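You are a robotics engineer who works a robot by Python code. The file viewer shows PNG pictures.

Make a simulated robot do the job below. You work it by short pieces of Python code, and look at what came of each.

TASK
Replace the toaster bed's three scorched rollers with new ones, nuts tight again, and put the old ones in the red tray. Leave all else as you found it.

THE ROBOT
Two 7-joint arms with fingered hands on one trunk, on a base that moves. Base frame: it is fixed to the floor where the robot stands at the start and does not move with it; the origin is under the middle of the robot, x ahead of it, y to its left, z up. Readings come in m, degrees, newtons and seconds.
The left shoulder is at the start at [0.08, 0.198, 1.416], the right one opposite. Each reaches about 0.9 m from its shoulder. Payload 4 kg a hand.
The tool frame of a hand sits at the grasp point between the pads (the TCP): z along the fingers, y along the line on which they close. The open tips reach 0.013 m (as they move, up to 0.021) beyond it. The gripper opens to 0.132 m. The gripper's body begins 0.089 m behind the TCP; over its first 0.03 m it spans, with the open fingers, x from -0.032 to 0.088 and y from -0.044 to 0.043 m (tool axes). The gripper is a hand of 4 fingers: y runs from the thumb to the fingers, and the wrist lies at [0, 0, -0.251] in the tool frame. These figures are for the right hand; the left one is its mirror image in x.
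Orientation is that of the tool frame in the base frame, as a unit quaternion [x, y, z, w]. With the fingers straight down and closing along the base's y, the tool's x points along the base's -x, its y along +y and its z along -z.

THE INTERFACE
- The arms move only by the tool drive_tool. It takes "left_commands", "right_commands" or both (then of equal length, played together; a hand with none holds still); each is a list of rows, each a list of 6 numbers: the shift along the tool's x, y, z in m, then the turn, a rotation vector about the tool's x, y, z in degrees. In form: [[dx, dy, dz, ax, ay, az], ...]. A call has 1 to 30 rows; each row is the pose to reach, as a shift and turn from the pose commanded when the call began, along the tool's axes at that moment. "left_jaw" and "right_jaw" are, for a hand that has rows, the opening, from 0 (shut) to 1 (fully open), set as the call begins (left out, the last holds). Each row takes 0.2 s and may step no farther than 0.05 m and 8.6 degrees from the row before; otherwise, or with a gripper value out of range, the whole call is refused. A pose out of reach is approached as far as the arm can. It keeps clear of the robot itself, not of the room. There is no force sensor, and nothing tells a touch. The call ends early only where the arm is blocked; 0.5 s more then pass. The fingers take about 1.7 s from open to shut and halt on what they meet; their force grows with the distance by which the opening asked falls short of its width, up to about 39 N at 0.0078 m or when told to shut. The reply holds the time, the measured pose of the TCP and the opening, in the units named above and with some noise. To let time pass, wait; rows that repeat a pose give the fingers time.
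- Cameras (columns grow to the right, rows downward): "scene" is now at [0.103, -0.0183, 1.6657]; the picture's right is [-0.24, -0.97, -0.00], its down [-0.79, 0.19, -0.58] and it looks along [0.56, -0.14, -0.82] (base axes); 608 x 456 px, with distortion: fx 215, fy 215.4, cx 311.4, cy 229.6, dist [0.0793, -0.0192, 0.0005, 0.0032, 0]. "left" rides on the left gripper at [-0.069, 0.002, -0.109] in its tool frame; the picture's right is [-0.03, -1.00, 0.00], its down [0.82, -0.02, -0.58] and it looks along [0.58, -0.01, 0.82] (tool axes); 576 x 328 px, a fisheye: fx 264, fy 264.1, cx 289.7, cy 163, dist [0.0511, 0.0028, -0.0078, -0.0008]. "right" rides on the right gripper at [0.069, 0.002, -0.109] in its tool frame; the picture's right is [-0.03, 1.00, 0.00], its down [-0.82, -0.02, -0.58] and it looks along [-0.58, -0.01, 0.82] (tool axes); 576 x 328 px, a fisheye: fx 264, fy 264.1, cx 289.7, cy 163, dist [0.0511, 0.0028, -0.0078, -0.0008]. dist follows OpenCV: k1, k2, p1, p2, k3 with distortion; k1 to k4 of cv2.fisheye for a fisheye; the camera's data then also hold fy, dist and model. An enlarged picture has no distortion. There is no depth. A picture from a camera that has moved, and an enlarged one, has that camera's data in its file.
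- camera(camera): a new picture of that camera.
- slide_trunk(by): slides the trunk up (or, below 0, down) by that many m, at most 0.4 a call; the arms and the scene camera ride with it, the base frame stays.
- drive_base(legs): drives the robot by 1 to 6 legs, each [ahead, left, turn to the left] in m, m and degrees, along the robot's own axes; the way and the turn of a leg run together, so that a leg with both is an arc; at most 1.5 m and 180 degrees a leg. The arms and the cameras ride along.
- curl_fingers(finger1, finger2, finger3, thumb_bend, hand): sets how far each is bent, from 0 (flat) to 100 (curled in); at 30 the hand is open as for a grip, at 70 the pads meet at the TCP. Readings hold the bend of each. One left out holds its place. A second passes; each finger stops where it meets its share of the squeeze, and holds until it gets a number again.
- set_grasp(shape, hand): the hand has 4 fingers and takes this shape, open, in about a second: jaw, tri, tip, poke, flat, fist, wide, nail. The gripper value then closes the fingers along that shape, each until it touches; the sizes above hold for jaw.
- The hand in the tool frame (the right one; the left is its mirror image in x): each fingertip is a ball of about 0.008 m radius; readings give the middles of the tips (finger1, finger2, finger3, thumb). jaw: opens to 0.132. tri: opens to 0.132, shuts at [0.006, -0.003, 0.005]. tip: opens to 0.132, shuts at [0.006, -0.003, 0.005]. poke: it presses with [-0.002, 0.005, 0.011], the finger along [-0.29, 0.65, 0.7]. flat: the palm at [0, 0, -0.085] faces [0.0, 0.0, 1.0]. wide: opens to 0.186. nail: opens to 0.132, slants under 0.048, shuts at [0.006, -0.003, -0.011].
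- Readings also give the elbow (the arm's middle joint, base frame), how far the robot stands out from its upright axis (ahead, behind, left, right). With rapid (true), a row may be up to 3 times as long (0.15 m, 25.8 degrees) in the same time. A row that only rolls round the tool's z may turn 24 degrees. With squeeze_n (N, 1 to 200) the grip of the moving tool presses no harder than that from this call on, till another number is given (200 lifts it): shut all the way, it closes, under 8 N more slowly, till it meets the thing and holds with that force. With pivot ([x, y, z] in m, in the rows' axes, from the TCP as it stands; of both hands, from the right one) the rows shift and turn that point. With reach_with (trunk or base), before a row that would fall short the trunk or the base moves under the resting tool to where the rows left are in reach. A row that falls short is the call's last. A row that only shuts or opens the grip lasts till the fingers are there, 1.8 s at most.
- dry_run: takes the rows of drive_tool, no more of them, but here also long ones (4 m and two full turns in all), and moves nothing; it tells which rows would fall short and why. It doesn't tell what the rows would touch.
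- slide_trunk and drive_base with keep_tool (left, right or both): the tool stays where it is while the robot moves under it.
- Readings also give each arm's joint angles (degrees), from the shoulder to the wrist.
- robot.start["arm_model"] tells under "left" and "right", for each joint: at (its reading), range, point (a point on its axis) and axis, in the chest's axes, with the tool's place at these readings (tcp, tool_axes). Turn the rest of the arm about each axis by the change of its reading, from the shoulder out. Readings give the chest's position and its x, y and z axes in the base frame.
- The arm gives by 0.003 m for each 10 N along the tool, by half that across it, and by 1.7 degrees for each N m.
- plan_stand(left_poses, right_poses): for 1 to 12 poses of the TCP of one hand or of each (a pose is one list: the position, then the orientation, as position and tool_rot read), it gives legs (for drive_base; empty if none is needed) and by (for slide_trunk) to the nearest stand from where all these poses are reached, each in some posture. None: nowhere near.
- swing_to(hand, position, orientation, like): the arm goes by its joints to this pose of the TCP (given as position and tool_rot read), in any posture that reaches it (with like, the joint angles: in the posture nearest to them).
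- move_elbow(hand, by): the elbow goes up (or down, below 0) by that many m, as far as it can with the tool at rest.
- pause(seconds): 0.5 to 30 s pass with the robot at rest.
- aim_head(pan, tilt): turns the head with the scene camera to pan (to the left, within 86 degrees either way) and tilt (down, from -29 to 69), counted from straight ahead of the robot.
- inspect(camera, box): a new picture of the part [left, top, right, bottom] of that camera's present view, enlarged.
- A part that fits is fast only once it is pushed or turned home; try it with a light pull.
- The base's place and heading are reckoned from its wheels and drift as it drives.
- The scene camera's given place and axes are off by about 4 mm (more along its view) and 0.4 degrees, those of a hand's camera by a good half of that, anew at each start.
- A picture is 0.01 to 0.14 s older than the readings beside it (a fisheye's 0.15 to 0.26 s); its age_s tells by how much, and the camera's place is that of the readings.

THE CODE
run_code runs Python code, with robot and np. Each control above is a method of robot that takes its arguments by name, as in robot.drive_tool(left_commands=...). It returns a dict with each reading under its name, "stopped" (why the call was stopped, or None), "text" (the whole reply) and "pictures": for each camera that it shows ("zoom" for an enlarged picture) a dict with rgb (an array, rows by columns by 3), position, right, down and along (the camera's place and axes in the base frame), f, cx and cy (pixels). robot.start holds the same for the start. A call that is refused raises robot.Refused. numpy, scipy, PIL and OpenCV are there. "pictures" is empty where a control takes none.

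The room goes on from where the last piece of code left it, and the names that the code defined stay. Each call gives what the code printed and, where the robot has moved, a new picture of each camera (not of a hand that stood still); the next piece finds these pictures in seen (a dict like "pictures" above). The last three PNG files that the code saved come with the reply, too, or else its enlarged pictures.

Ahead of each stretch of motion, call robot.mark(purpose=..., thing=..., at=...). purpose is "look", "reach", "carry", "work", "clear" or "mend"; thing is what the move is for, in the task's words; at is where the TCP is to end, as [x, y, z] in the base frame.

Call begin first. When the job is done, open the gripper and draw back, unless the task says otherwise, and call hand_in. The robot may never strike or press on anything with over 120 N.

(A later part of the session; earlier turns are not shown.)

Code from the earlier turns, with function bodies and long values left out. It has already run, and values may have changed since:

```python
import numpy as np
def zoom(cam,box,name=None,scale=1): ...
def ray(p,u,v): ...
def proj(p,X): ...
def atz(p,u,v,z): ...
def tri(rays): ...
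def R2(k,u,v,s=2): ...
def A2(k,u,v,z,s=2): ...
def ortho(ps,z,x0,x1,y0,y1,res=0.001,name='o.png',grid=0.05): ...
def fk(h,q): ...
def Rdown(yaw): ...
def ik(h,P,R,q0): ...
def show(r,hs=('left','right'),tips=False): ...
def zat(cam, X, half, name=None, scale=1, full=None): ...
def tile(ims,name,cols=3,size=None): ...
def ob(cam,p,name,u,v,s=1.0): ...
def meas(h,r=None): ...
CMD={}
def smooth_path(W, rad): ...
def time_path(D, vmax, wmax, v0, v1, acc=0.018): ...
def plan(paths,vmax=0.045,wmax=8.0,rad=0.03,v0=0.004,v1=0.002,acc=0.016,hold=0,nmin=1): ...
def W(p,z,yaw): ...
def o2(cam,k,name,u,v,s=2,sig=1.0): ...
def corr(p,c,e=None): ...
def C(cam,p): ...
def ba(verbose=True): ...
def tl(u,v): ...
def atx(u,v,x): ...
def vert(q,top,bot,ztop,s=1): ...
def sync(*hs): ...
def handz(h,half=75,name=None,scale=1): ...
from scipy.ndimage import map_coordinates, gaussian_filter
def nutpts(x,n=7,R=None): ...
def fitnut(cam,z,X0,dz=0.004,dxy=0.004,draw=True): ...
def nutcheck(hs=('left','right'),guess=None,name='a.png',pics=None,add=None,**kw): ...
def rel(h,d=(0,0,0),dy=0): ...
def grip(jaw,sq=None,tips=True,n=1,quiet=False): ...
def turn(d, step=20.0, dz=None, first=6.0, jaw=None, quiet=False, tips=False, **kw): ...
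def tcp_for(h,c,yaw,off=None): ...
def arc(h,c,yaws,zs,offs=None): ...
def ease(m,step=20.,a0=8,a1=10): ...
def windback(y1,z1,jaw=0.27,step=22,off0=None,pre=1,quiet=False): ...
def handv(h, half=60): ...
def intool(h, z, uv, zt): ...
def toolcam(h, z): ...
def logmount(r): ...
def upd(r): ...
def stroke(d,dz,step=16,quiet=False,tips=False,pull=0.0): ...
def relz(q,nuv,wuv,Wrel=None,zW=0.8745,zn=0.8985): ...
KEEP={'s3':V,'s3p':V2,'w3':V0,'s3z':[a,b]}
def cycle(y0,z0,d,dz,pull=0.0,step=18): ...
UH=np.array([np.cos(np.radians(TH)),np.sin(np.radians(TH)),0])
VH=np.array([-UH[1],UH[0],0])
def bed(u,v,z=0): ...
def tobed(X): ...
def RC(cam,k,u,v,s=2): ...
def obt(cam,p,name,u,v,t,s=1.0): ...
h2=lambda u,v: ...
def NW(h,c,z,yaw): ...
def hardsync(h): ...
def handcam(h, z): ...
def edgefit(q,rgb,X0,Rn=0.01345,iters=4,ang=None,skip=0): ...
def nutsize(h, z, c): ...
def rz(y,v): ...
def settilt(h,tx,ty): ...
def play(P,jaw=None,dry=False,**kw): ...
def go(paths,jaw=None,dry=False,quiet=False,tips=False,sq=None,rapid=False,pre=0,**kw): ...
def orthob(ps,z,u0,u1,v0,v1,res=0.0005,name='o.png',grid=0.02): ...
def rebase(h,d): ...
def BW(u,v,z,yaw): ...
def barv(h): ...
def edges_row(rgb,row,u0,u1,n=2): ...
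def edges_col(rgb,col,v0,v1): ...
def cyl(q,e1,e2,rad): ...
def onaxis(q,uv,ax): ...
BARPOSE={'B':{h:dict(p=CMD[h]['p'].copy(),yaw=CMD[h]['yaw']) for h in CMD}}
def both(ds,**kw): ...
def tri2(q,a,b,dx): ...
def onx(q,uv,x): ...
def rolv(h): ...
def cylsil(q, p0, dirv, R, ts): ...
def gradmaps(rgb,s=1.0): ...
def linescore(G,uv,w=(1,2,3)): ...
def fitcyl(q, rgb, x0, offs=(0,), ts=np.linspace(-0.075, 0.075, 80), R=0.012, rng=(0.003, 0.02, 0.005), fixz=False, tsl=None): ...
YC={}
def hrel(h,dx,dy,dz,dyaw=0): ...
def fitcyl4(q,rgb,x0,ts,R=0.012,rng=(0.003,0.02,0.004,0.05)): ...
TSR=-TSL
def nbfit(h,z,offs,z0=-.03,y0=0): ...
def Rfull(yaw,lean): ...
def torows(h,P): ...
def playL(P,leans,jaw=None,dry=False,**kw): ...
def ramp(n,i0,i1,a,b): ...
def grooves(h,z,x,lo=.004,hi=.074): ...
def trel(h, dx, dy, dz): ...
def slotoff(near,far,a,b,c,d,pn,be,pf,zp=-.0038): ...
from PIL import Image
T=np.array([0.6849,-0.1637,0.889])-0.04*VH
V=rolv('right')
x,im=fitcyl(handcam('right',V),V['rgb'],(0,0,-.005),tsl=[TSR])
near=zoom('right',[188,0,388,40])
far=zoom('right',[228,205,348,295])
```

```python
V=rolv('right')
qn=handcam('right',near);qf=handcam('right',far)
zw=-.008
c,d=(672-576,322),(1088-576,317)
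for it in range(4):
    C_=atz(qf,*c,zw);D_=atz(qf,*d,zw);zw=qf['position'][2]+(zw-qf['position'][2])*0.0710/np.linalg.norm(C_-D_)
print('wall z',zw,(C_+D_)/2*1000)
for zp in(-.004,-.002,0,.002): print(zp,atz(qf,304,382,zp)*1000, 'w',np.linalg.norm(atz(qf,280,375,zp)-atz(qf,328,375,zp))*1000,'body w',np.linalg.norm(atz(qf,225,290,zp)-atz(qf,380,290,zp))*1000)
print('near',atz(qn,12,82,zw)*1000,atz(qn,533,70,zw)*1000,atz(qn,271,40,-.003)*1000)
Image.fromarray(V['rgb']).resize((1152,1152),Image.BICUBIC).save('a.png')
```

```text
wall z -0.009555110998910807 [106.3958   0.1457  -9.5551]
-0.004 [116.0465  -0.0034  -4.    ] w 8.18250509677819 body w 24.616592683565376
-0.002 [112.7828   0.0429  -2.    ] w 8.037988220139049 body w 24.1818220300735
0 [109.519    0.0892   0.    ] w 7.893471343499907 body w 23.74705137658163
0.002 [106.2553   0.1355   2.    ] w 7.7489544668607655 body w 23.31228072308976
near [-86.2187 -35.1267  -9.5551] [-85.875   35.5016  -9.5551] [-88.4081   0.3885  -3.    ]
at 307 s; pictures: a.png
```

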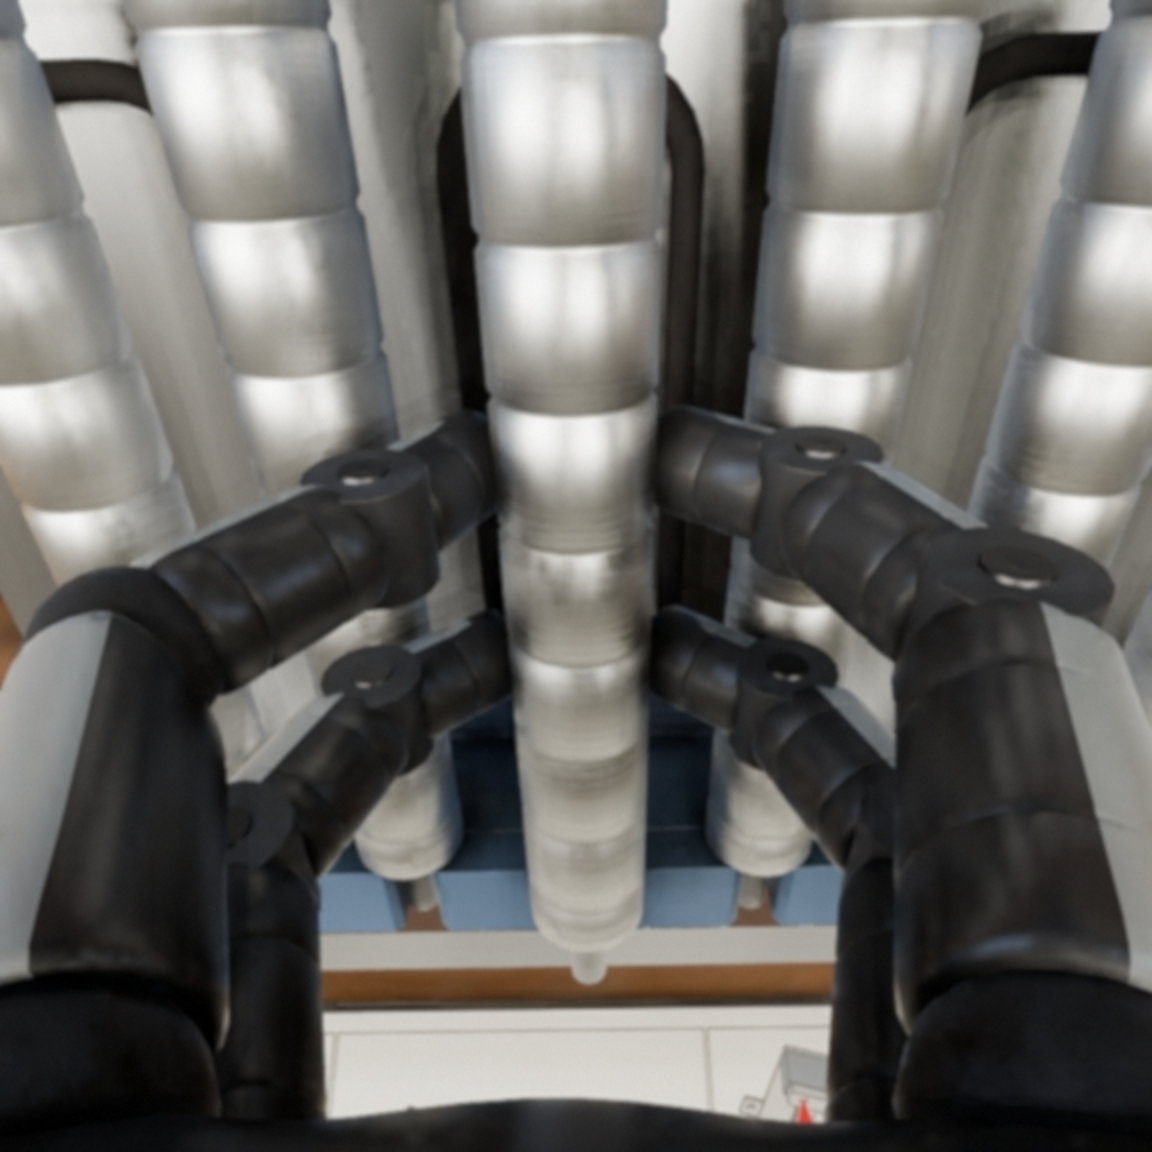

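```python
robot.mark(purpose='clear',thing='third new roller',at=[float(x) for x in rel('right',(0,0,.005))[:3]])
r=play({'right':np.array([rel('right',(0,0,.002)),rel('right',(0,0,.004)),rel('right',(0,0,.005))])},{'right':0.235})
near=zoom('right',[188,0,388,40]); far=zoom('right',[228,205,348,295]);tile([near,far],'a.png')
```

```text
right p [ 0.6916 -0.2011  0.8786] yaw 8.3 tilt(-0.12,0.11) w 0.0301 j [-24.7, 2.4, 12.2, 91.0, 130.7, 133.6, 65.1] | err mm [ 0.6 -0.3  0.9] yaw -0.15
t 308.5 chest [0.2584, -0.2268, 1.4046]
at 309 s; pictures: scene, right, a.png
```

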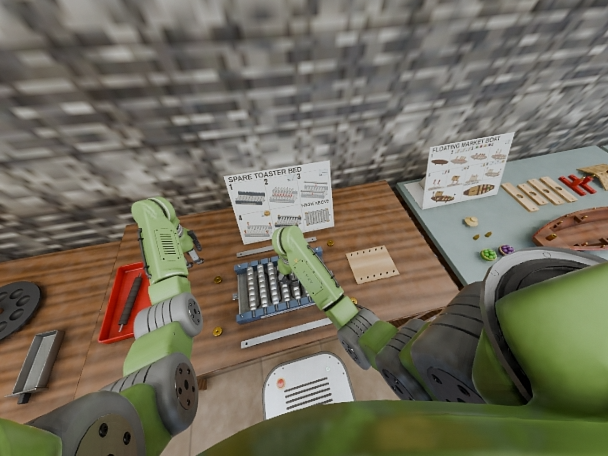

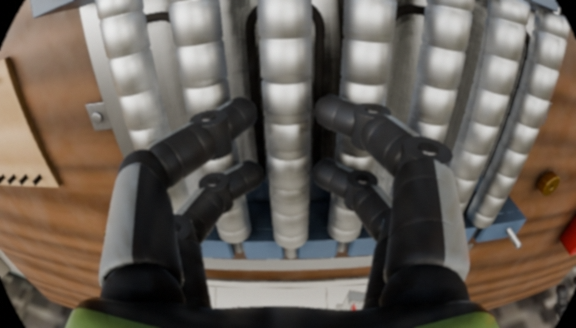

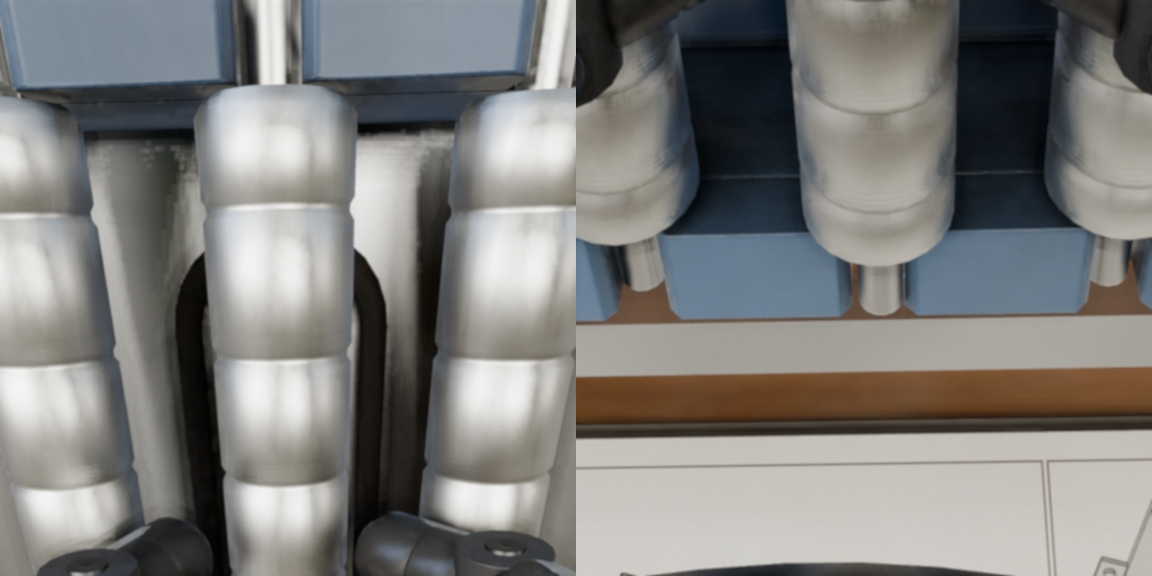

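```python
near=zoom('right',[188,0,388,40]); far=zoom('right',[228,205,348,295]);far2=zoom('right',[258,222,322,278]);tile([near,far,far2],'a.png')
V=rolv('right');x,im=fitcyl4(handcam('right',V),V['rgb'],(0,0,-.016,0.02),TSR);Image.fromarray(im).save('b.png')
```

```text
cyl y 0.4 mm, yaw -0.11 deg, z -12.0 mm, pitch 0.86 deg, score 4.62
at 309 s; pictures: a.png, b.png
```

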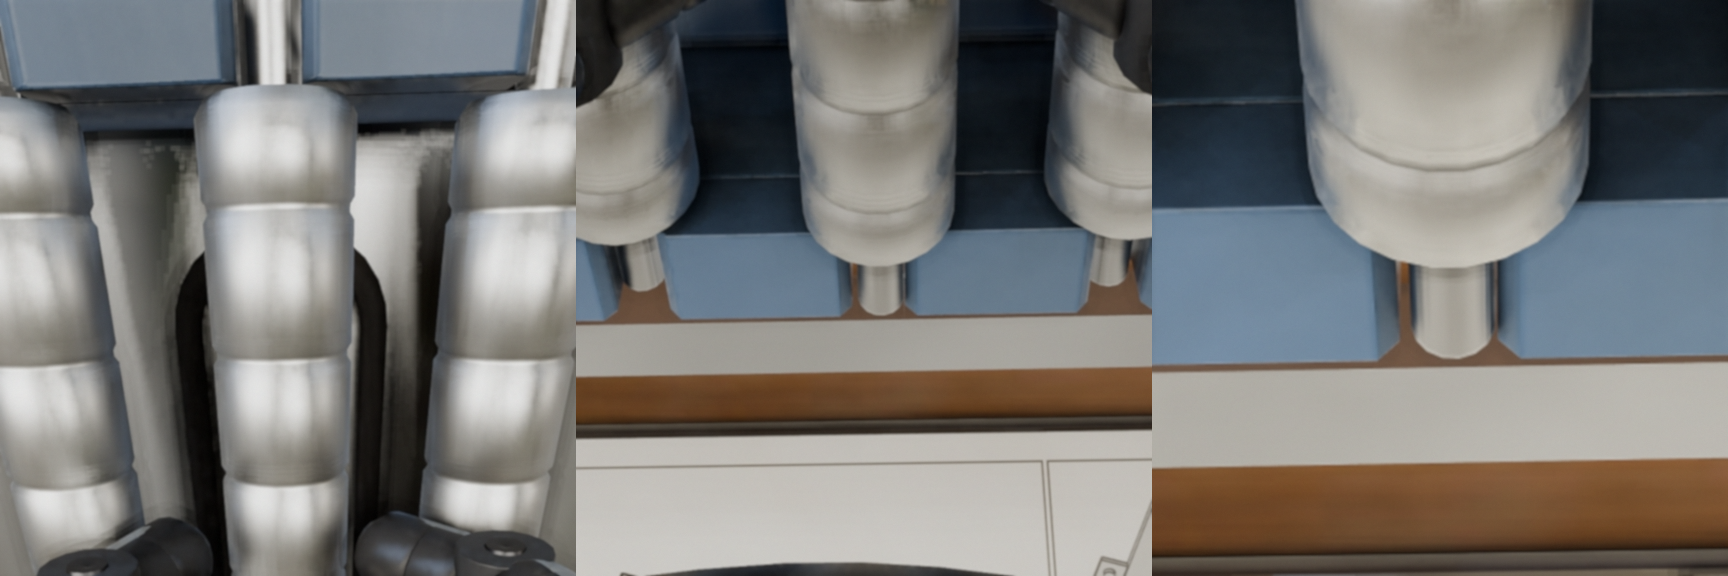

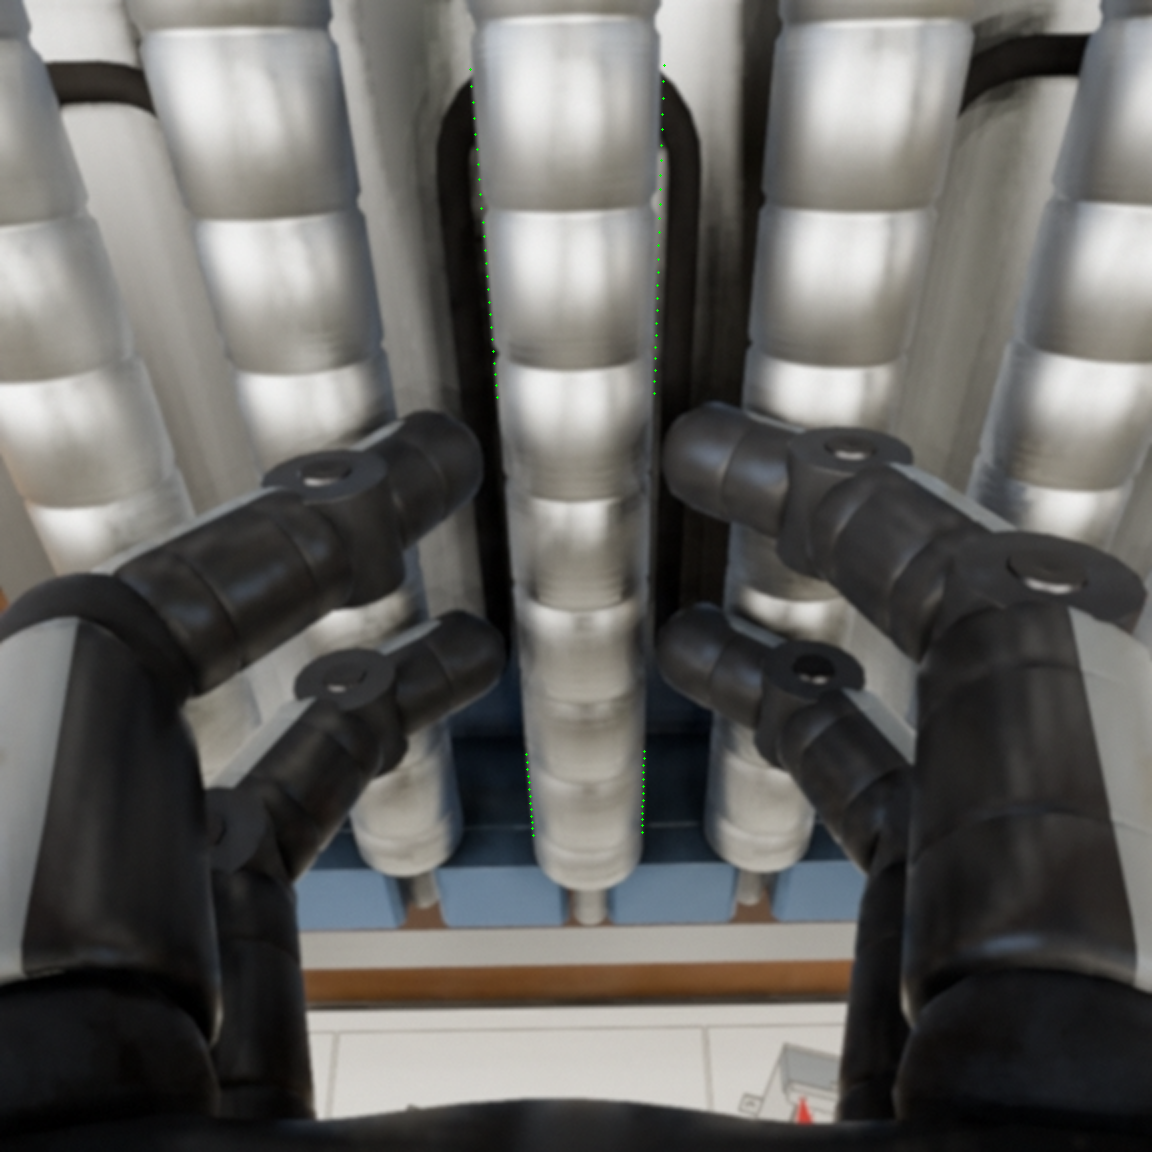

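```python
P3=CMD['right']['p'].copy()
robot.mark(purpose='work',thing='press the third new roller home',at=[float(P3[0]),float(P3[1]),0.881])
r=play({'right':np.array([[P3[0],P3[1],z,CMD['right']['yaw']] for z in(0.885,0.892,0.894)])},quiet=True)
r=play({'right':np.array([[P3[0],P3[1],z,CMD['right']['yaw']] for z in(0.894,0.894,0.890,0.886,0.883,0.881)])},{'right':0.0},squeeze_n=20,tips=True)
near=zoom('right',[188,0,388,40]); far=zoom('right',[228,205,348,295]);tile([near,far],'a.png')
```

```text
right p [ 0.6911 -0.1995  0.8859] yaw 8.3 tilt(-0.13,0.22) w 0.0000 j [-24.6, 2.4, 13.2, 91.2, 129.4, 135.9, 63.6] | err mm [0.1 1.3 4.9] yaw -0.15
    tips [[0.0183, 0.0038, 0.004], [-0.018, 0.004, 0.0035], [-0.0184, -0.0049, 0.0042], [0.0182, -0.0045, 0.0049]] bend [72.0, 72.0, 71.0, 70.0]
t 312.2 chest [0.2573, -0.2271, 1.4045]
at 312 s; pictures: scene, right, a.png
```

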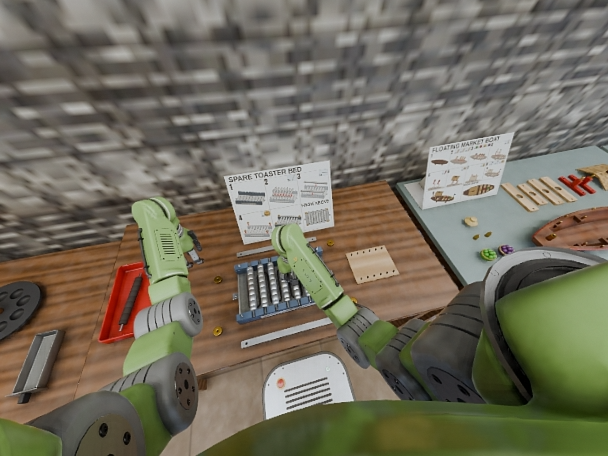

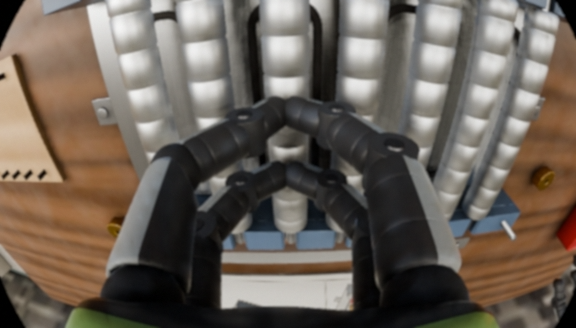

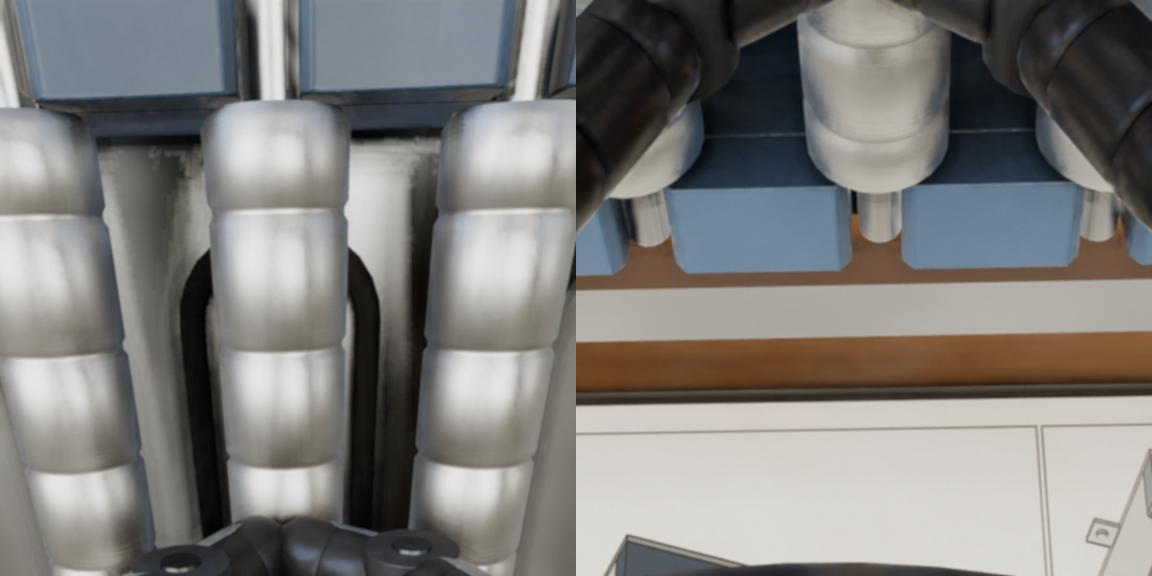

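```python
yw=CMD['right']['yaw']
def pw(dv,z): p=P3+dv*VH;return [p[0],p[1],z,yw]
far0=zoom('right',[288,205,428,265])
robot.mark(purpose='work',thing='press the second new roller home',at=[float(v) for v in pw(.04,.881)[:3]])
r=go({'right':[pw(0,.896),pw(.04,.896),pw(.04,.881)]},rad=.008,vmax=.02)
near=zoom('right',[188,0,388,40]); far=zoom('right',[228,205,348,295])
robot.mark(purpose='work',thing='press the first new roller home',at=[float(v) for v in pw(.12,.881)[:3]])
r=go({'right':[pw(.04,.897),pw(.12,.897),pw(.12,.881)]},rad=.008,vmax=.03)
near2=zoom('right',[188,0,388,40]); far2=zoom('right',[228,205,348,295]);tile([near,far,near2,far2],'a.png',cols=2)
```

```text
right p [ 0.6854 -0.1591  0.8862] yaw 8.3 tilt(-0.13,0.22) w 0.0000 j [-29.9, 6.4, 11.7, 87.8, 130.4, 134.2, 69.9] | err mm [0.1 2.1 5.2] yaw -0.15
t 313.5 chest [0.2569, -0.2276, 1.4046]
right p [ 0.675  -0.0801  0.8861] yaw 8.3 tilt(-0.02,0.34) w 0.0000 j [-38.7, 15.9, 8.2, 79.1, 133.7, 129.3, 82.0] | err mm [1.2 1.9 5.1] yaw -0.15
t 315.0 chest [0.2572, -0.2268, 1.4045]
at 315 s; pictures: scene, right, a.png
```

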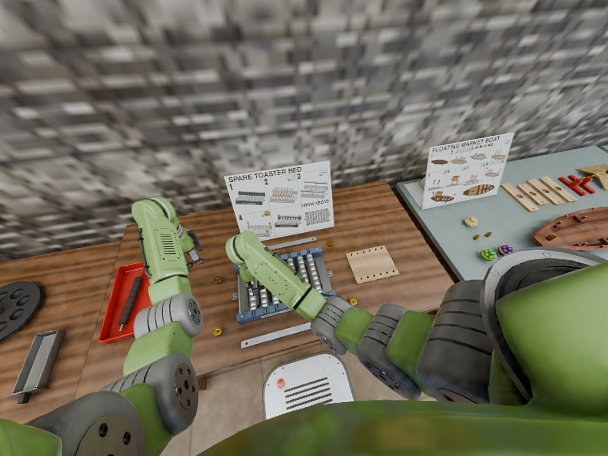

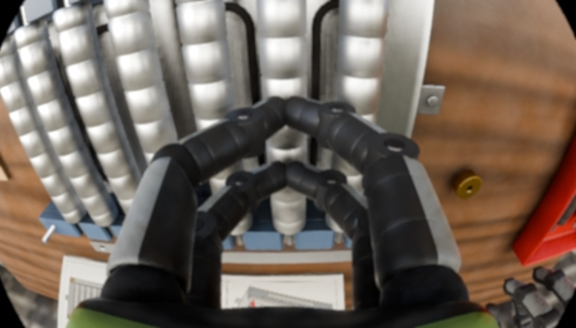

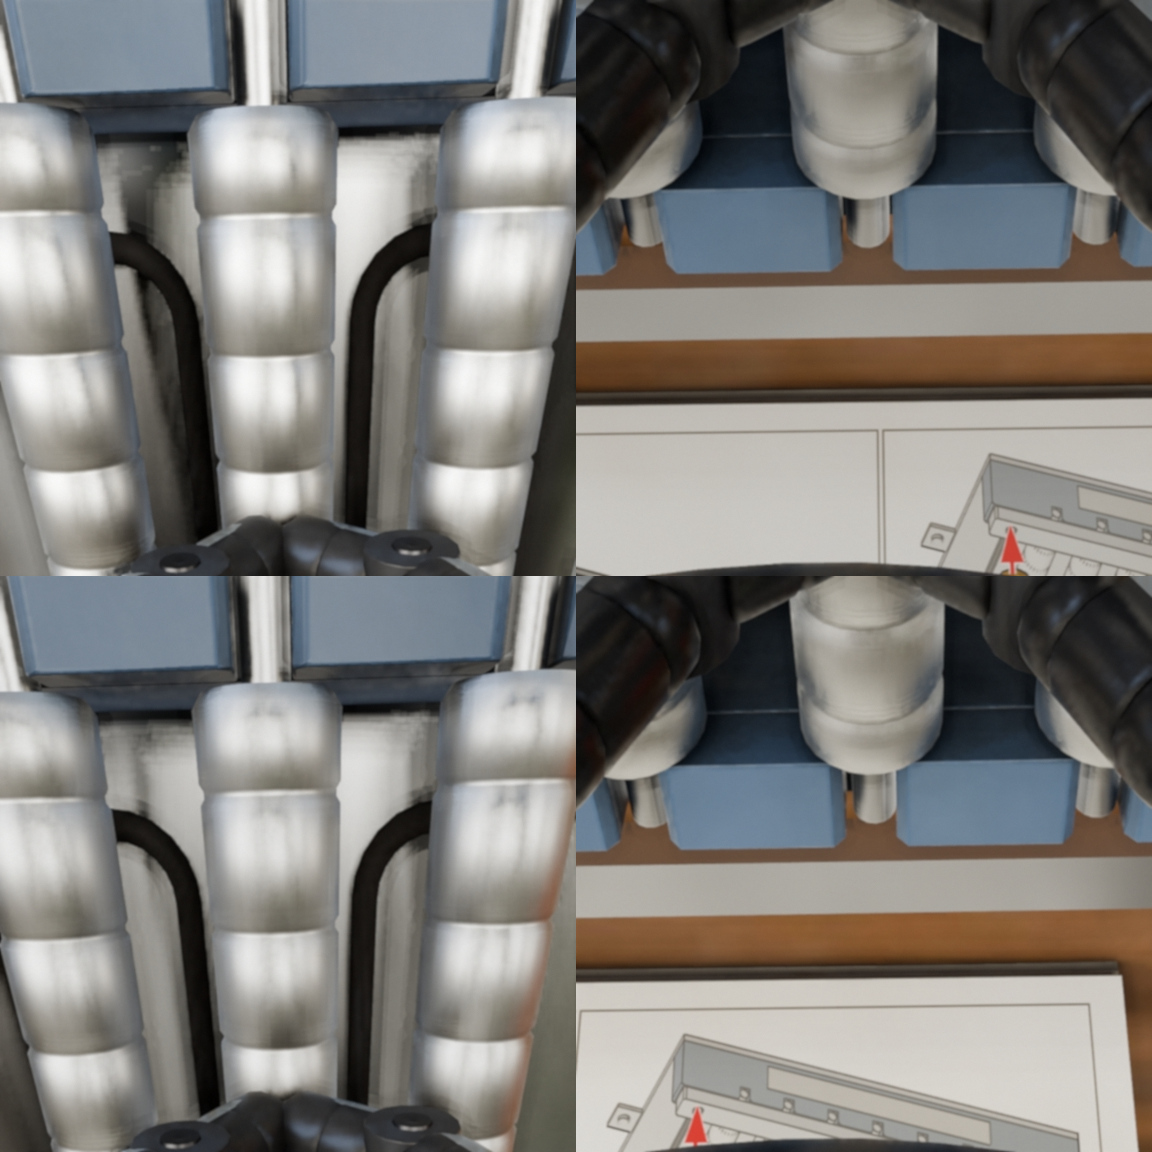

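```python
Bt=BARPOSE['Bt']
def bp(B,h,z,du=0,dv=0): p=B[h]['p']+du*UH+dv*VH;return [p[0],p[1],z,B[h]['yaw']]
paths={'right':[rel('right',(0,0,.045)),bp(Bt,'right',0.926),bp(Bt,'right',0.858)],
       'left':[bp(Bt,'left',0.925),bp(Bt,'left',0.858)]}
P=plan(paths)
for k in range(len(P['left'])): print(np.round(tobed(P['left'][k][:3]),3),round(P['left'][k][3]),np.round(tobed(P['right'][k][:3]),3),round(P['right'][k][3]))
go(paths,dry=True)
```

```text
[0.15  0.296 0.925] 108 [0.002 0.08  0.892] 8
[0.151 0.289 0.925] 108 [0.005 0.076 0.917] 10
[0.153 0.278 0.925] 107 [0.018 0.061 0.926] 17
[0.155 0.263 0.925] 106 [0.033 0.043 0.926] 25
[0.157 0.244 0.925] 105 [0.047 0.026 0.926] 32
[0.159 0.223 0.925] 104 [0.062 0.009 0.926] 40
[0.162 0.202 0.925] 103 [ 0.076 -0.008  0.926] 48
[0.165 0.18  0.925] 102 [ 0.091 -0.025  0.926] 55
[0.167 0.159 0.925] 100 [ 0.106 -0.042  0.926] 63
[0.17  0.138 0.923] 99 [ 0.12  -0.059  0.926] 71
[0.172 0.123 0.91 ] 98 [ 0.135 -0.076  0.926] 78
[0.172 0.12  0.892] 98 [ 0.149 -0.093  0.926] 86
[0.172 0.12  0.878] 98 [ 0.164 -0.11   0.922] 94
[0.172 0.12  0.868] 98 [ 0.172 -0.12   0.892] 98
[0.172 0.12  0.861] 98 [ 0.172 -0.12   0.868] 98
[0.172 0.12  0.858] 98 [ 0.172 -0.12   0.858] 98
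16 rows: every row is in reach
left fingertips at the last pose, as now bent (base frame): [[0.808, -0.004, 0.854], [0.814, -0.04, 0.854], [0.864, -0.032, 0.854], [0.858, 0.004, 0.853]]
right fingertips at the last pose, as now bent (base frame): [[0.869, -0.274, 0.853], [0.865, -0.238, 0.854], [0.874, -0.237, 0.854], [0.879, -0.274, 0.853]]
at 315 s; pictures: scene
```

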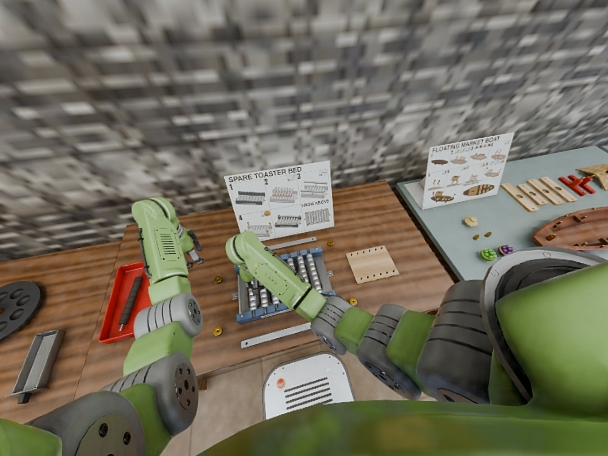

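```python
robot.mark(purpose='reach',thing='back retaining bar',at=[float(v) for v in bp(Bt,'right',0.8335)[:3]])
r=go(paths,jaw={'right':0.22,'left':0.22})
BV={h:barv(h) for h in('left','right')}
print(type(KEEP['bb1']),list(KEEP.keys()))
k1=KEEP['bb1'];k2=KEEP['bb2']
g=lambda k:[k[h] for h in('left','right')] if isinstance(k,dict) else list(k)
tile([BV['left'],BV['right']]+g(k1)+g(k2),'a.png',cols=2)
```

```text
right p [ 0.8712 -0.2539  0.8573] yaw 98.0 tilt(0.16,0.01) w 0.0281 j [-9.3, 32.1, 6.9, 49.7, 145.8, 107.1, -24.9] | err mm [ 0.5  1.5 -0.7] yaw -0.18
left p [ 0.837  -0.0183  0.8596] yaw 98.1 tilt(0.33,-0.14) w 0.0293 j [-7.8, 29.4, 11.5, 48.0, 145.8, 107.3, -26.4] | err mm [ 0.6 -0.5  1.6] yaw -0.10
t 319.1 chest [0.2595, -0.2273, 1.4034]
<class 'list'> ['s3', 's3p', 'w3', 's3z', 'w4', 's4', 's5', 'p1', 'sc1', 'b0', 'nutsF', 'b1', 'b2', 'b5', 'p2', 'bb0', 'side', 'bb1', 'bb2', 'bb3', 'fb0', 'fb1', 'fb2', 'fb3', 'r0', 'r1', 'r2', 'r3', 'r4', 'm0', 'm1', 'm2', 'm3', 'm4', 'm4n', 'm5', 'm6', 'm7', 'n0', 'n0R', 'n1', 'n2', 'n3', 'n4', 'n5', 'o0', 'o1', 'o2', 'o3', 'o3n', 'o4']
at 319 s; pictures: scene, right, left, a.png
```

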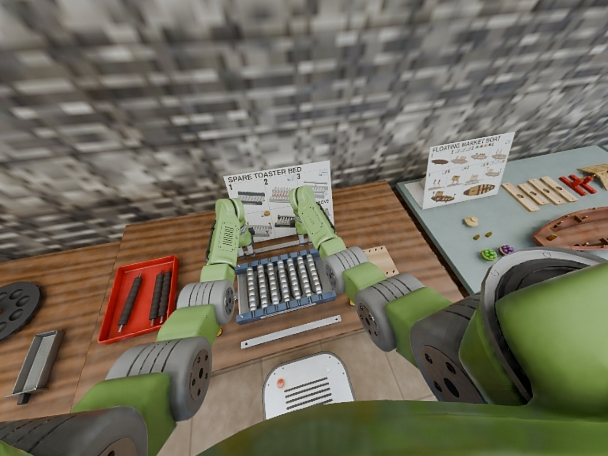

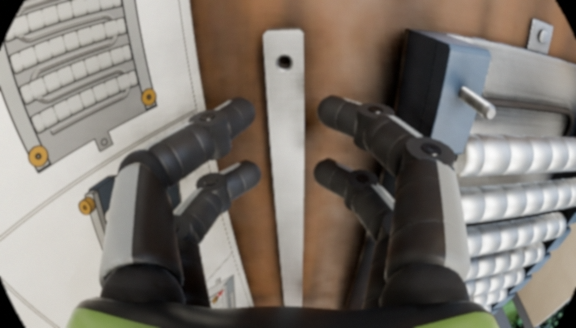

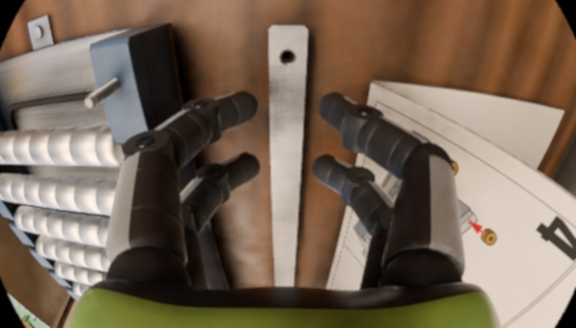

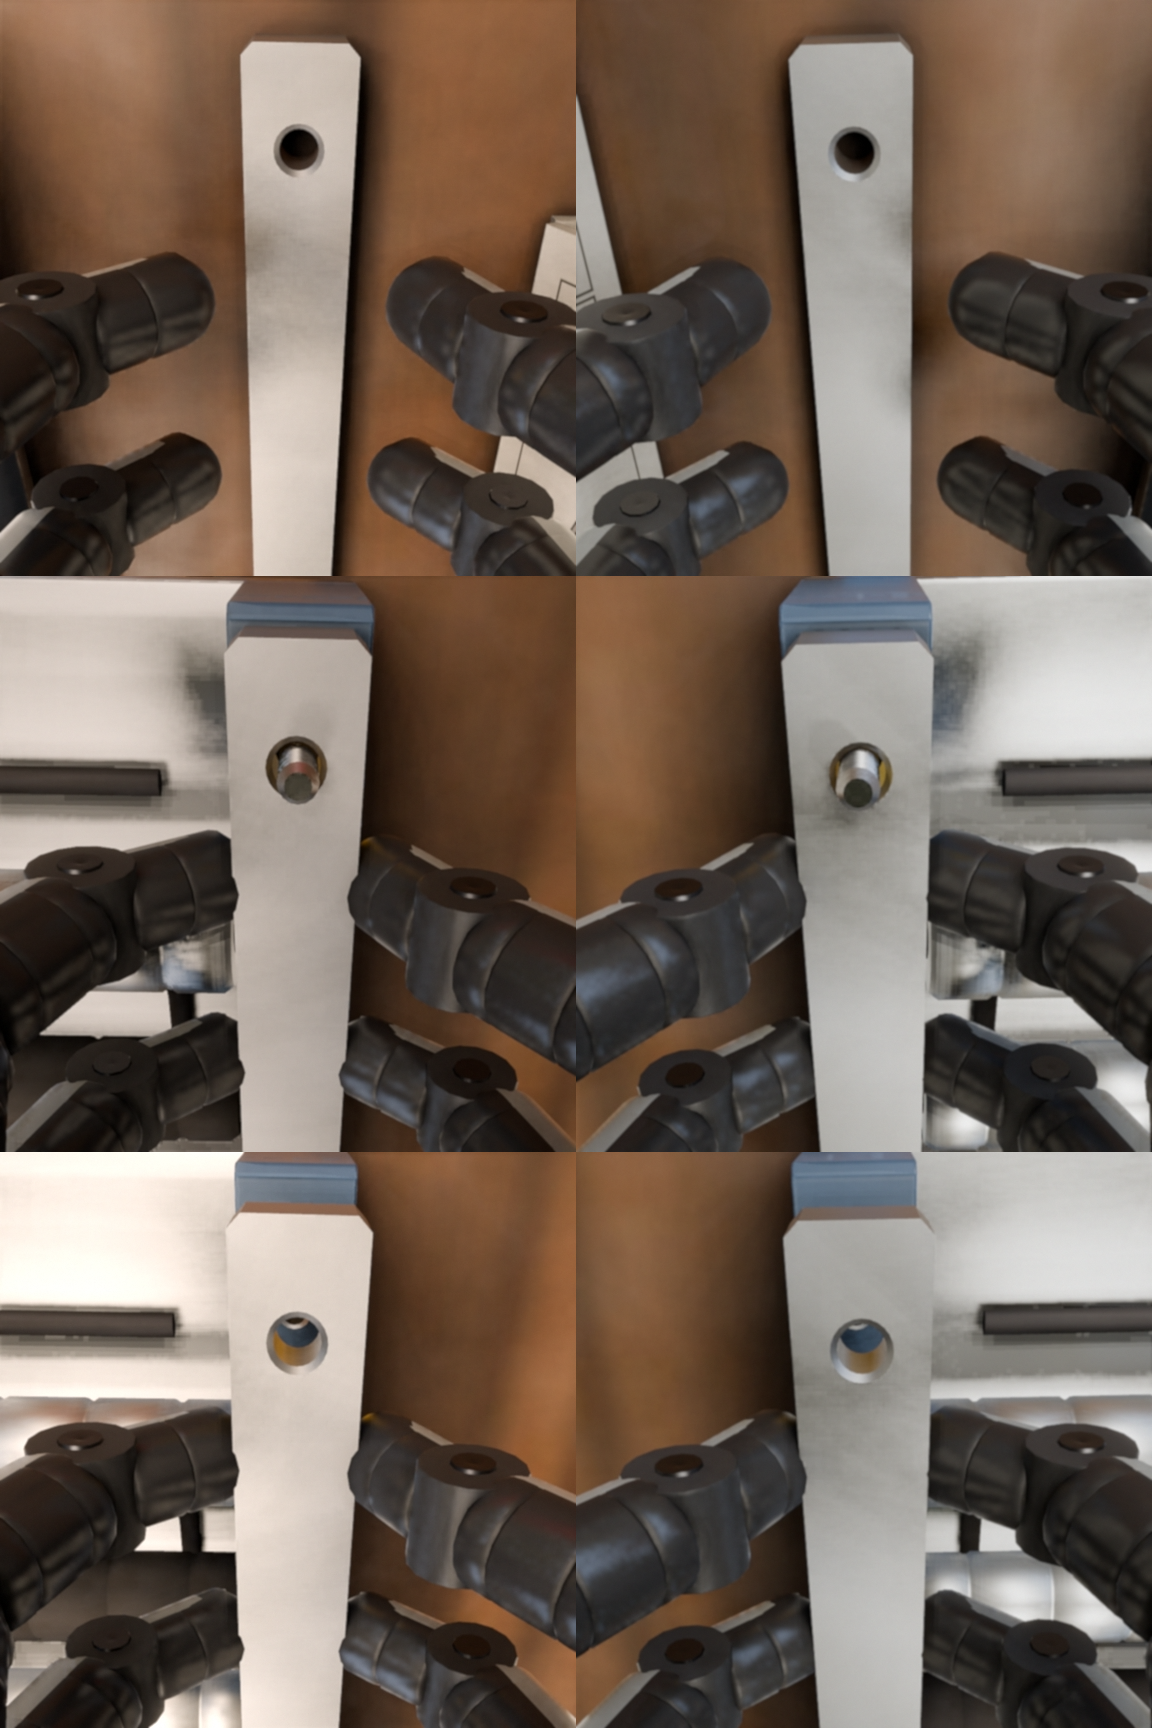

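```python
def barm(h,z,hole,eL,eR,z0):
    q=handcam(h,z)
    for it in range(4):
        A=atz(q,*eL,z0);B=atz(q,*eR,z0);z0=q['position'][2]+(z0-q['position'][2])*0.020/np.linalg.norm(A-B)
    H=atz(q,*hole,z0);print(h,'hole',np.round(H*1000,1));return H
def edges(z,row,cx,half=95):
    g=gaussian_filter(z['rgb'].astype(float),(2,1,0))[row];d=np.linalg.norm(np.gradient(g,axis=0),axis=1)
    def pk(a,b):
        i=a+int(np.argmax(d[a:b]));return i+0.5*(d[i-1]-d[i+1])/(d[i-1]-2*d[i]+d[i+1])
    return (pk(cx-half,cx-40),row),(pk(cx+40,cx+half),row)
Hn={};H0={}
for i,h in enumerate(('left','right')):
    hole={'left':(299,150),'right':(278,153)}[h];e=edges(BV[h],hole[1],hole[0]);print(e);Hn[h]=barm(h,BV[h],hole,*e,-.026)
    hole={'left':(297,191),'right':(285,199)}[h];e=edges(k2[i],hole[1],hole[0]);print(e);H0[h]=barm(h,k2[i],hole,*e,0)
print(YC)
```

```text
((np.float64(242.0862232447087), 150), (np.float64(355.1881376481819), 150))
left hole [ 38.1   0.9 -27.7]
((np.float64(228.7575648871991), 191), (np.float64(365.12639666763846), 191))
left hole [38.4  1.  -0.4]
((np.float64(219.2222825319415), 153), (np.float64(335.95167778576115), 153))
right hole [-36.8  -0.6 -25.2]
((np.float64(215.0157922794419), 199), (np.float64(355.0910325298212), 199))
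right hole [-36.7   0.8   1. ]
{'left': np.float64(0.0009218374452489717), 'right': np.float64(-0.00020631836020157108)}
at 319 s; pictures: none, as the robot has not moved
```

```python
r=go({'left':[hrel('left',0,0,-.0262)],'right':[hrel('right',0,-.0005,-.024)]})
r=grip({'left':0,'right':0},sq=25)
BV={h:barv(h) for h in('left','right')}
tile([BV['left'],BV['right']],'a.png',cols=2)
for i,h in enumerate(('left','right')):
    hole={'left':(297,191),'right':(285,196)}[h];e=edges(BV[h],hole[1],hole[0]);print(e);Hn[h]=barm(h,BV[h],hole,*e,0)
```

```text
left p [ 0.8361 -0.0171  0.835 ] yaw 98.1 tilt(0.42,-0.21) w 0.0292 j [-7.6, 32.5, 7.4, 44.0, 149.2, 100.3, -23.3] | err mm [-0.3  0.7  3.2] yaw -0.10
right p [ 0.8717 -0.2551  0.835 ] yaw 98.1 tilt(0.16,0.01) w 0.0281 j [-9.1, 35.4, 3.1, 45.0, 149.0, 100.4, -21.8] | err mm [0.5 0.2 1. ] yaw -0.10
t 320.1 chest [0.2612, -0.2287, 1.4046]
left p [ 0.8376 -0.0157  0.8331] yaw 98.2 tilt(0.33,-0.14) w 0.0166 j [-7.6, 32.4, 7.3, 44.1, 149.2, 100.2, -23.3] | err mm [1.2 2.1 1.3] yaw -0.02
    tips [[-0.0178, 0.0161, 0.0046], [0.0176, 0.0165, 0.0042], [0.0182, -0.014, 0.0049], [-0.0183, -0.0143, 0.004]] bend [66.0, 66.0, 67.0, 65.0]
right p [ 0.8722 -0.2554  0.8347] yaw 98.2 tilt(-0.09,0.08) w 0.0148 j [-9.1, 35.4, 3.1, 45.0, 149.0, 100.4, -21.9] | err mm [ 1.  -0.1  0.7] yaw -0.02
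    tips [[0.0183, 0.0157, 0.0047], [-0.0174, 0.016, 0.0045], [-0.0177, -0.0135, 0.0033], [0.0198, -0.0144, 0.005]] bend [66.0, 66.0, 67.0, 66.0]
t 321.2 chest [0.2607, -0.2274, 1.4043]
((np.float64(227.8395685424368), 191), (np.float64(360.14410913742375), 191))
left hole [37.5  1.  -3.9]
((np.float64(211.53001445588475), 196), (np.float64(346.5105611037117), 196))
right hole [-35.9   0.7  -3.4]
at 321 s; pictures: scene, right, left, a.png
```

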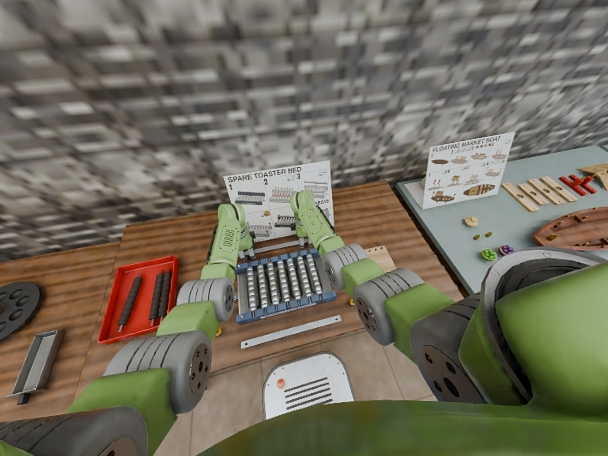

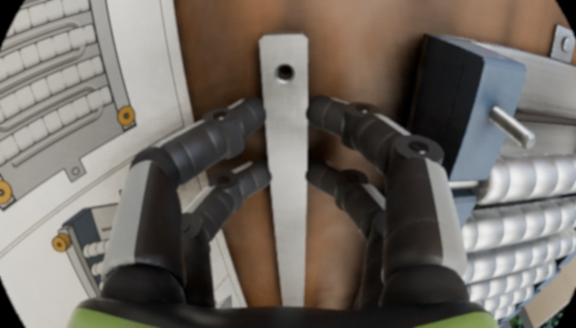

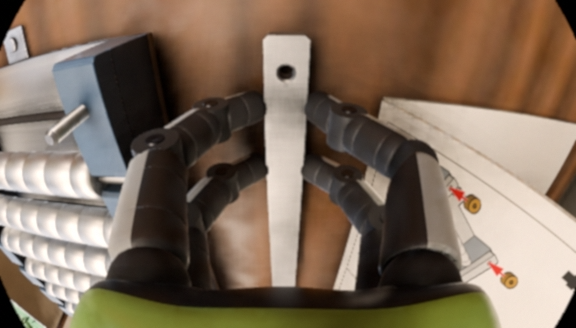

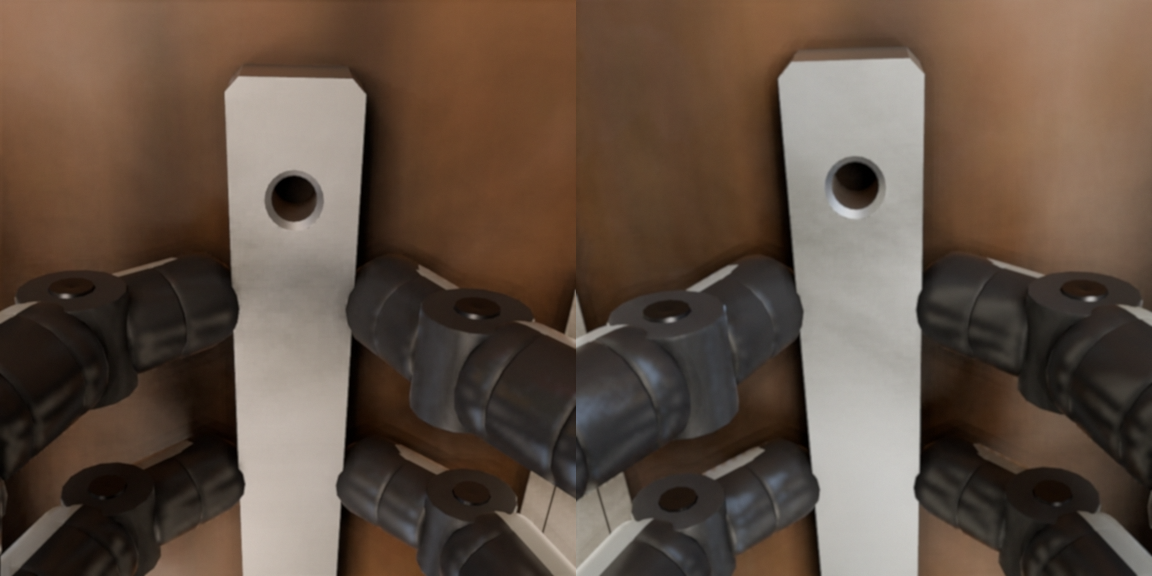

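```python
robot.mark(purpose='carry',thing='back retaining bar',at=[float(v) for v in bp(BARPOSE['B'],'right',0.884)[:3]])
r=go({'left':[bp(Bt,'left',0.848)],'right':[hrel('right',0,0,0.849-CMD['right']['p'][2])]},vmax=.008,v0=.003,tips=True)
BV={h:barv(h) for h in('left','right')}
tile([BV['left'],BV['right']],'a.png',cols=2)
def holec(z,c0,r0=30):
    # fit the outer rim of the chamfer
    g=gaussian_filter(z['rgb'].astype(float).mean(2),1.0);gy,gx=np.gradient(g);a=np.linspace(0,2*np.pi,90,endpoint=False);best=None
    for dx in np.arange(-14,14.1,.5):
        for dy in np.arange(-18,18.1,.5):
            for rr in(r0-1.5,r0,r0+1.5):
                X=c0[0]+dx+rr*np.cos(a);Y=c0[1]+dy+rr*1.02*np.sin(a)
                s=np.minimum(np.abs(map_coordinates(gx,[Y,X],order=1)*np.cos(a)+map_coordinates(gy,[Y,X],order=1)*np.sin(a)),6).mean()
                if best is None or s>best[0]: best=(s,c0[0]+dx,c0[1]+dy,rr)
    return best
for i,h in enumerate(('left','right')):
    b=holec(BV[h],{'left':(295,197),'right':(281,190)}[h]);hole=b[1:3];e=edges(BV[h],int(hole[1]),int(hole[0]));print(b,e);Hn[h]=barm(h,BV[h],hole,*e,0)
```

```text
left p [ 0.8364 -0.0175  0.8491] yaw 98.0 tilt(0.32,0.02) w 0.0168 j [-7.6, 30.4, 10.0, 46.6, 147.1, 104.5, -25.3] | err mm [-0.   0.3  1.1] yaw -0.18
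    tips [[-0.0178, 0.0161, 0.0046], [0.0176, 0.0165, 0.0042], [0.0177, -0.014, 0.004], [-0.0183, -0.0143, 0.004]] bend [66.0, 66.0, 67.0, 65.0]
right p [ 0.8707 -0.2559  0.8486] yaw 98.2 tilt(0.09,-0.08) w 0.0143 j [-9.2, 33.2, 5.6, 47.9, 146.9, 104.7, -23.8] | err mm [-0.5 -0.6 -0.4] yaw -0.02
    tips [[0.0183, 0.0157, 0.0047], [-0.0174, 0.016, 0.0045], [-0.0177, -0.0135, 0.0033], [0.0198, -0.0144, 0.005]] bend [66.0, 66.0, 67.0, 66.0]
t 322.3 chest [0.2608, -0.2274, 1.4043]
(np.float64(5.558464110142898), np.float64(293.0), np.float64(201.5), 30) ((np.float64(226.56711433385988), 201), (np.float64(359.33837091281157), 201))
left hole [36.3  1.6 -2.6]
(np.float64(5.564538786061125), np.float64(284.5), np.float64(188.0), 31.5) ((np.float64(215.10838390758676), 188), (np.float64(352.10548919734276), 188))
right hole [-37.3   0.7  -2.4]
at 322 s; pictures: scene, right, left, a.png
```

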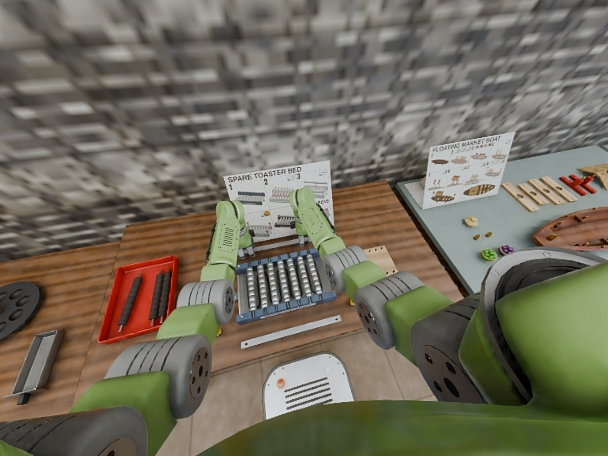

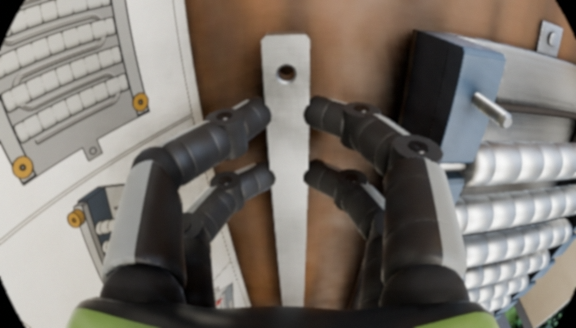

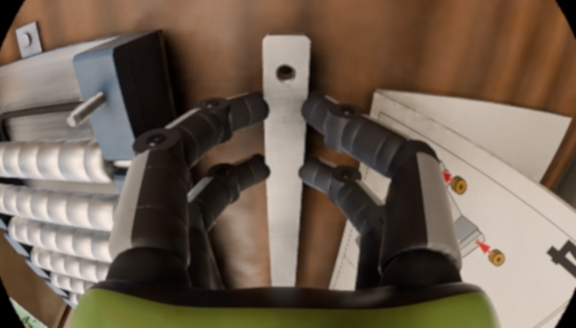

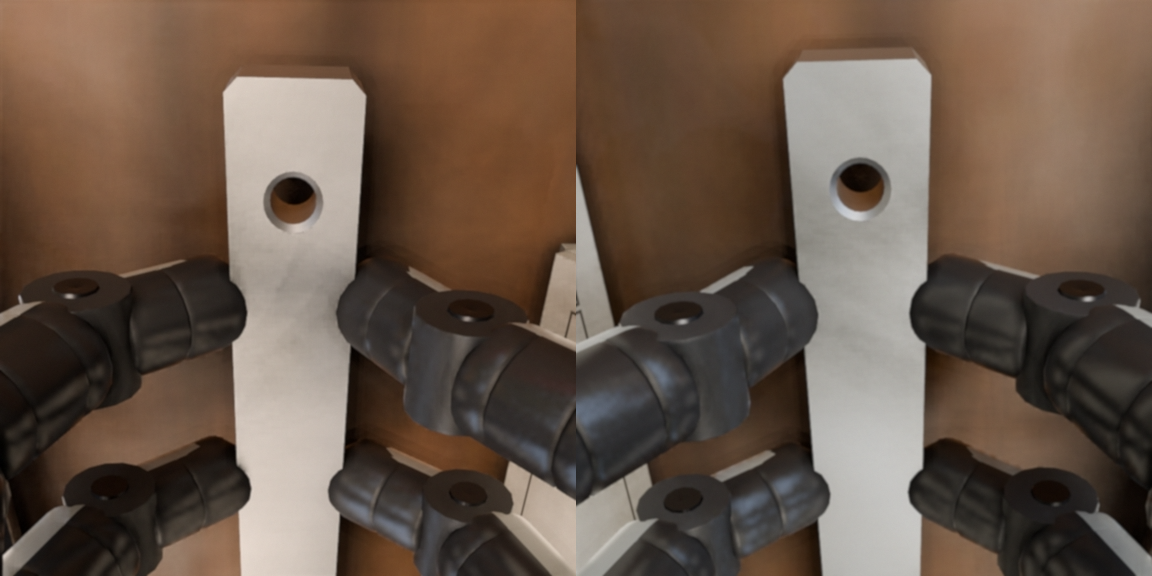

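```python
B=BARPOSE['B']
duR=float((CMD['right']['p']-Bt['right']['p'])@UH)
paths={'left':[bp(Bt,'left',0.916),bp(B,'left',0.916,.0003,.0013),bp(B,'left',0.908,.0003,.0013)],
       'right':[bp(Bt,'right',0.917,duR),bp(B,'right',0.917,0,.0013),bp(B,'right',0.909,0,.0013)]}
r=go(paths,vmax=.022,acc=.007,rad=.02)
BV={h:barv(h) for h in('left','right')}
tile([BV['left'],BV['right']]+g(k2),'a.png',cols=2)
for i,h in enumerate(('left','right')):
    b=holec(BV[h],{'left':(295,197),'right':(281,190)}[h]);hole=b[1:3];e=edges(BV[h],int(hole[1]),int(hole[0]));print(b,e);Hn[h]=barm(h,BV[h],hole,*e,0)
```

```text
left p [ 0.7608 -0.0276  0.9095] yaw 98.0 tilt(0.33,-0.14) w 0.0168 j [-8.9, 5.5, 30.0, 68.8, 132.5, 130.7, -38.6] | err mm [ 0.5 -0.1  1.5] yaw -0.18
right p [ 0.7953 -0.2658  0.9108] yaw 98.2 tilt(0.10,-0.24) w 0.0146 j [-10.9, 8.8, 24.9, 71.4, 131.0, 132.6, -38.1] | err mm [ 1.  -0.7  1.8] yaw -0.02
t 324.6 chest [0.2602, -0.2275, 1.4043]
(np.float64(5.6330912298830675), np.float64(292.0), np.float64(200.5), 30) ((np.float64(226.40033284433537), 200), (np.float64(358.7480064964659), 200))
left hole [36.3  1.7 -3.1]
(np.float64(5.637850919733301), np.float64(283.5), np.float64(187.5), 31.5) ((np.float64(214.3248314733245), 187), (np.float64(351.0357342077049), 187))
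right hole [-37.3   0.6  -2.7]
at 325 s; pictures: scene, right, left, a.png
```

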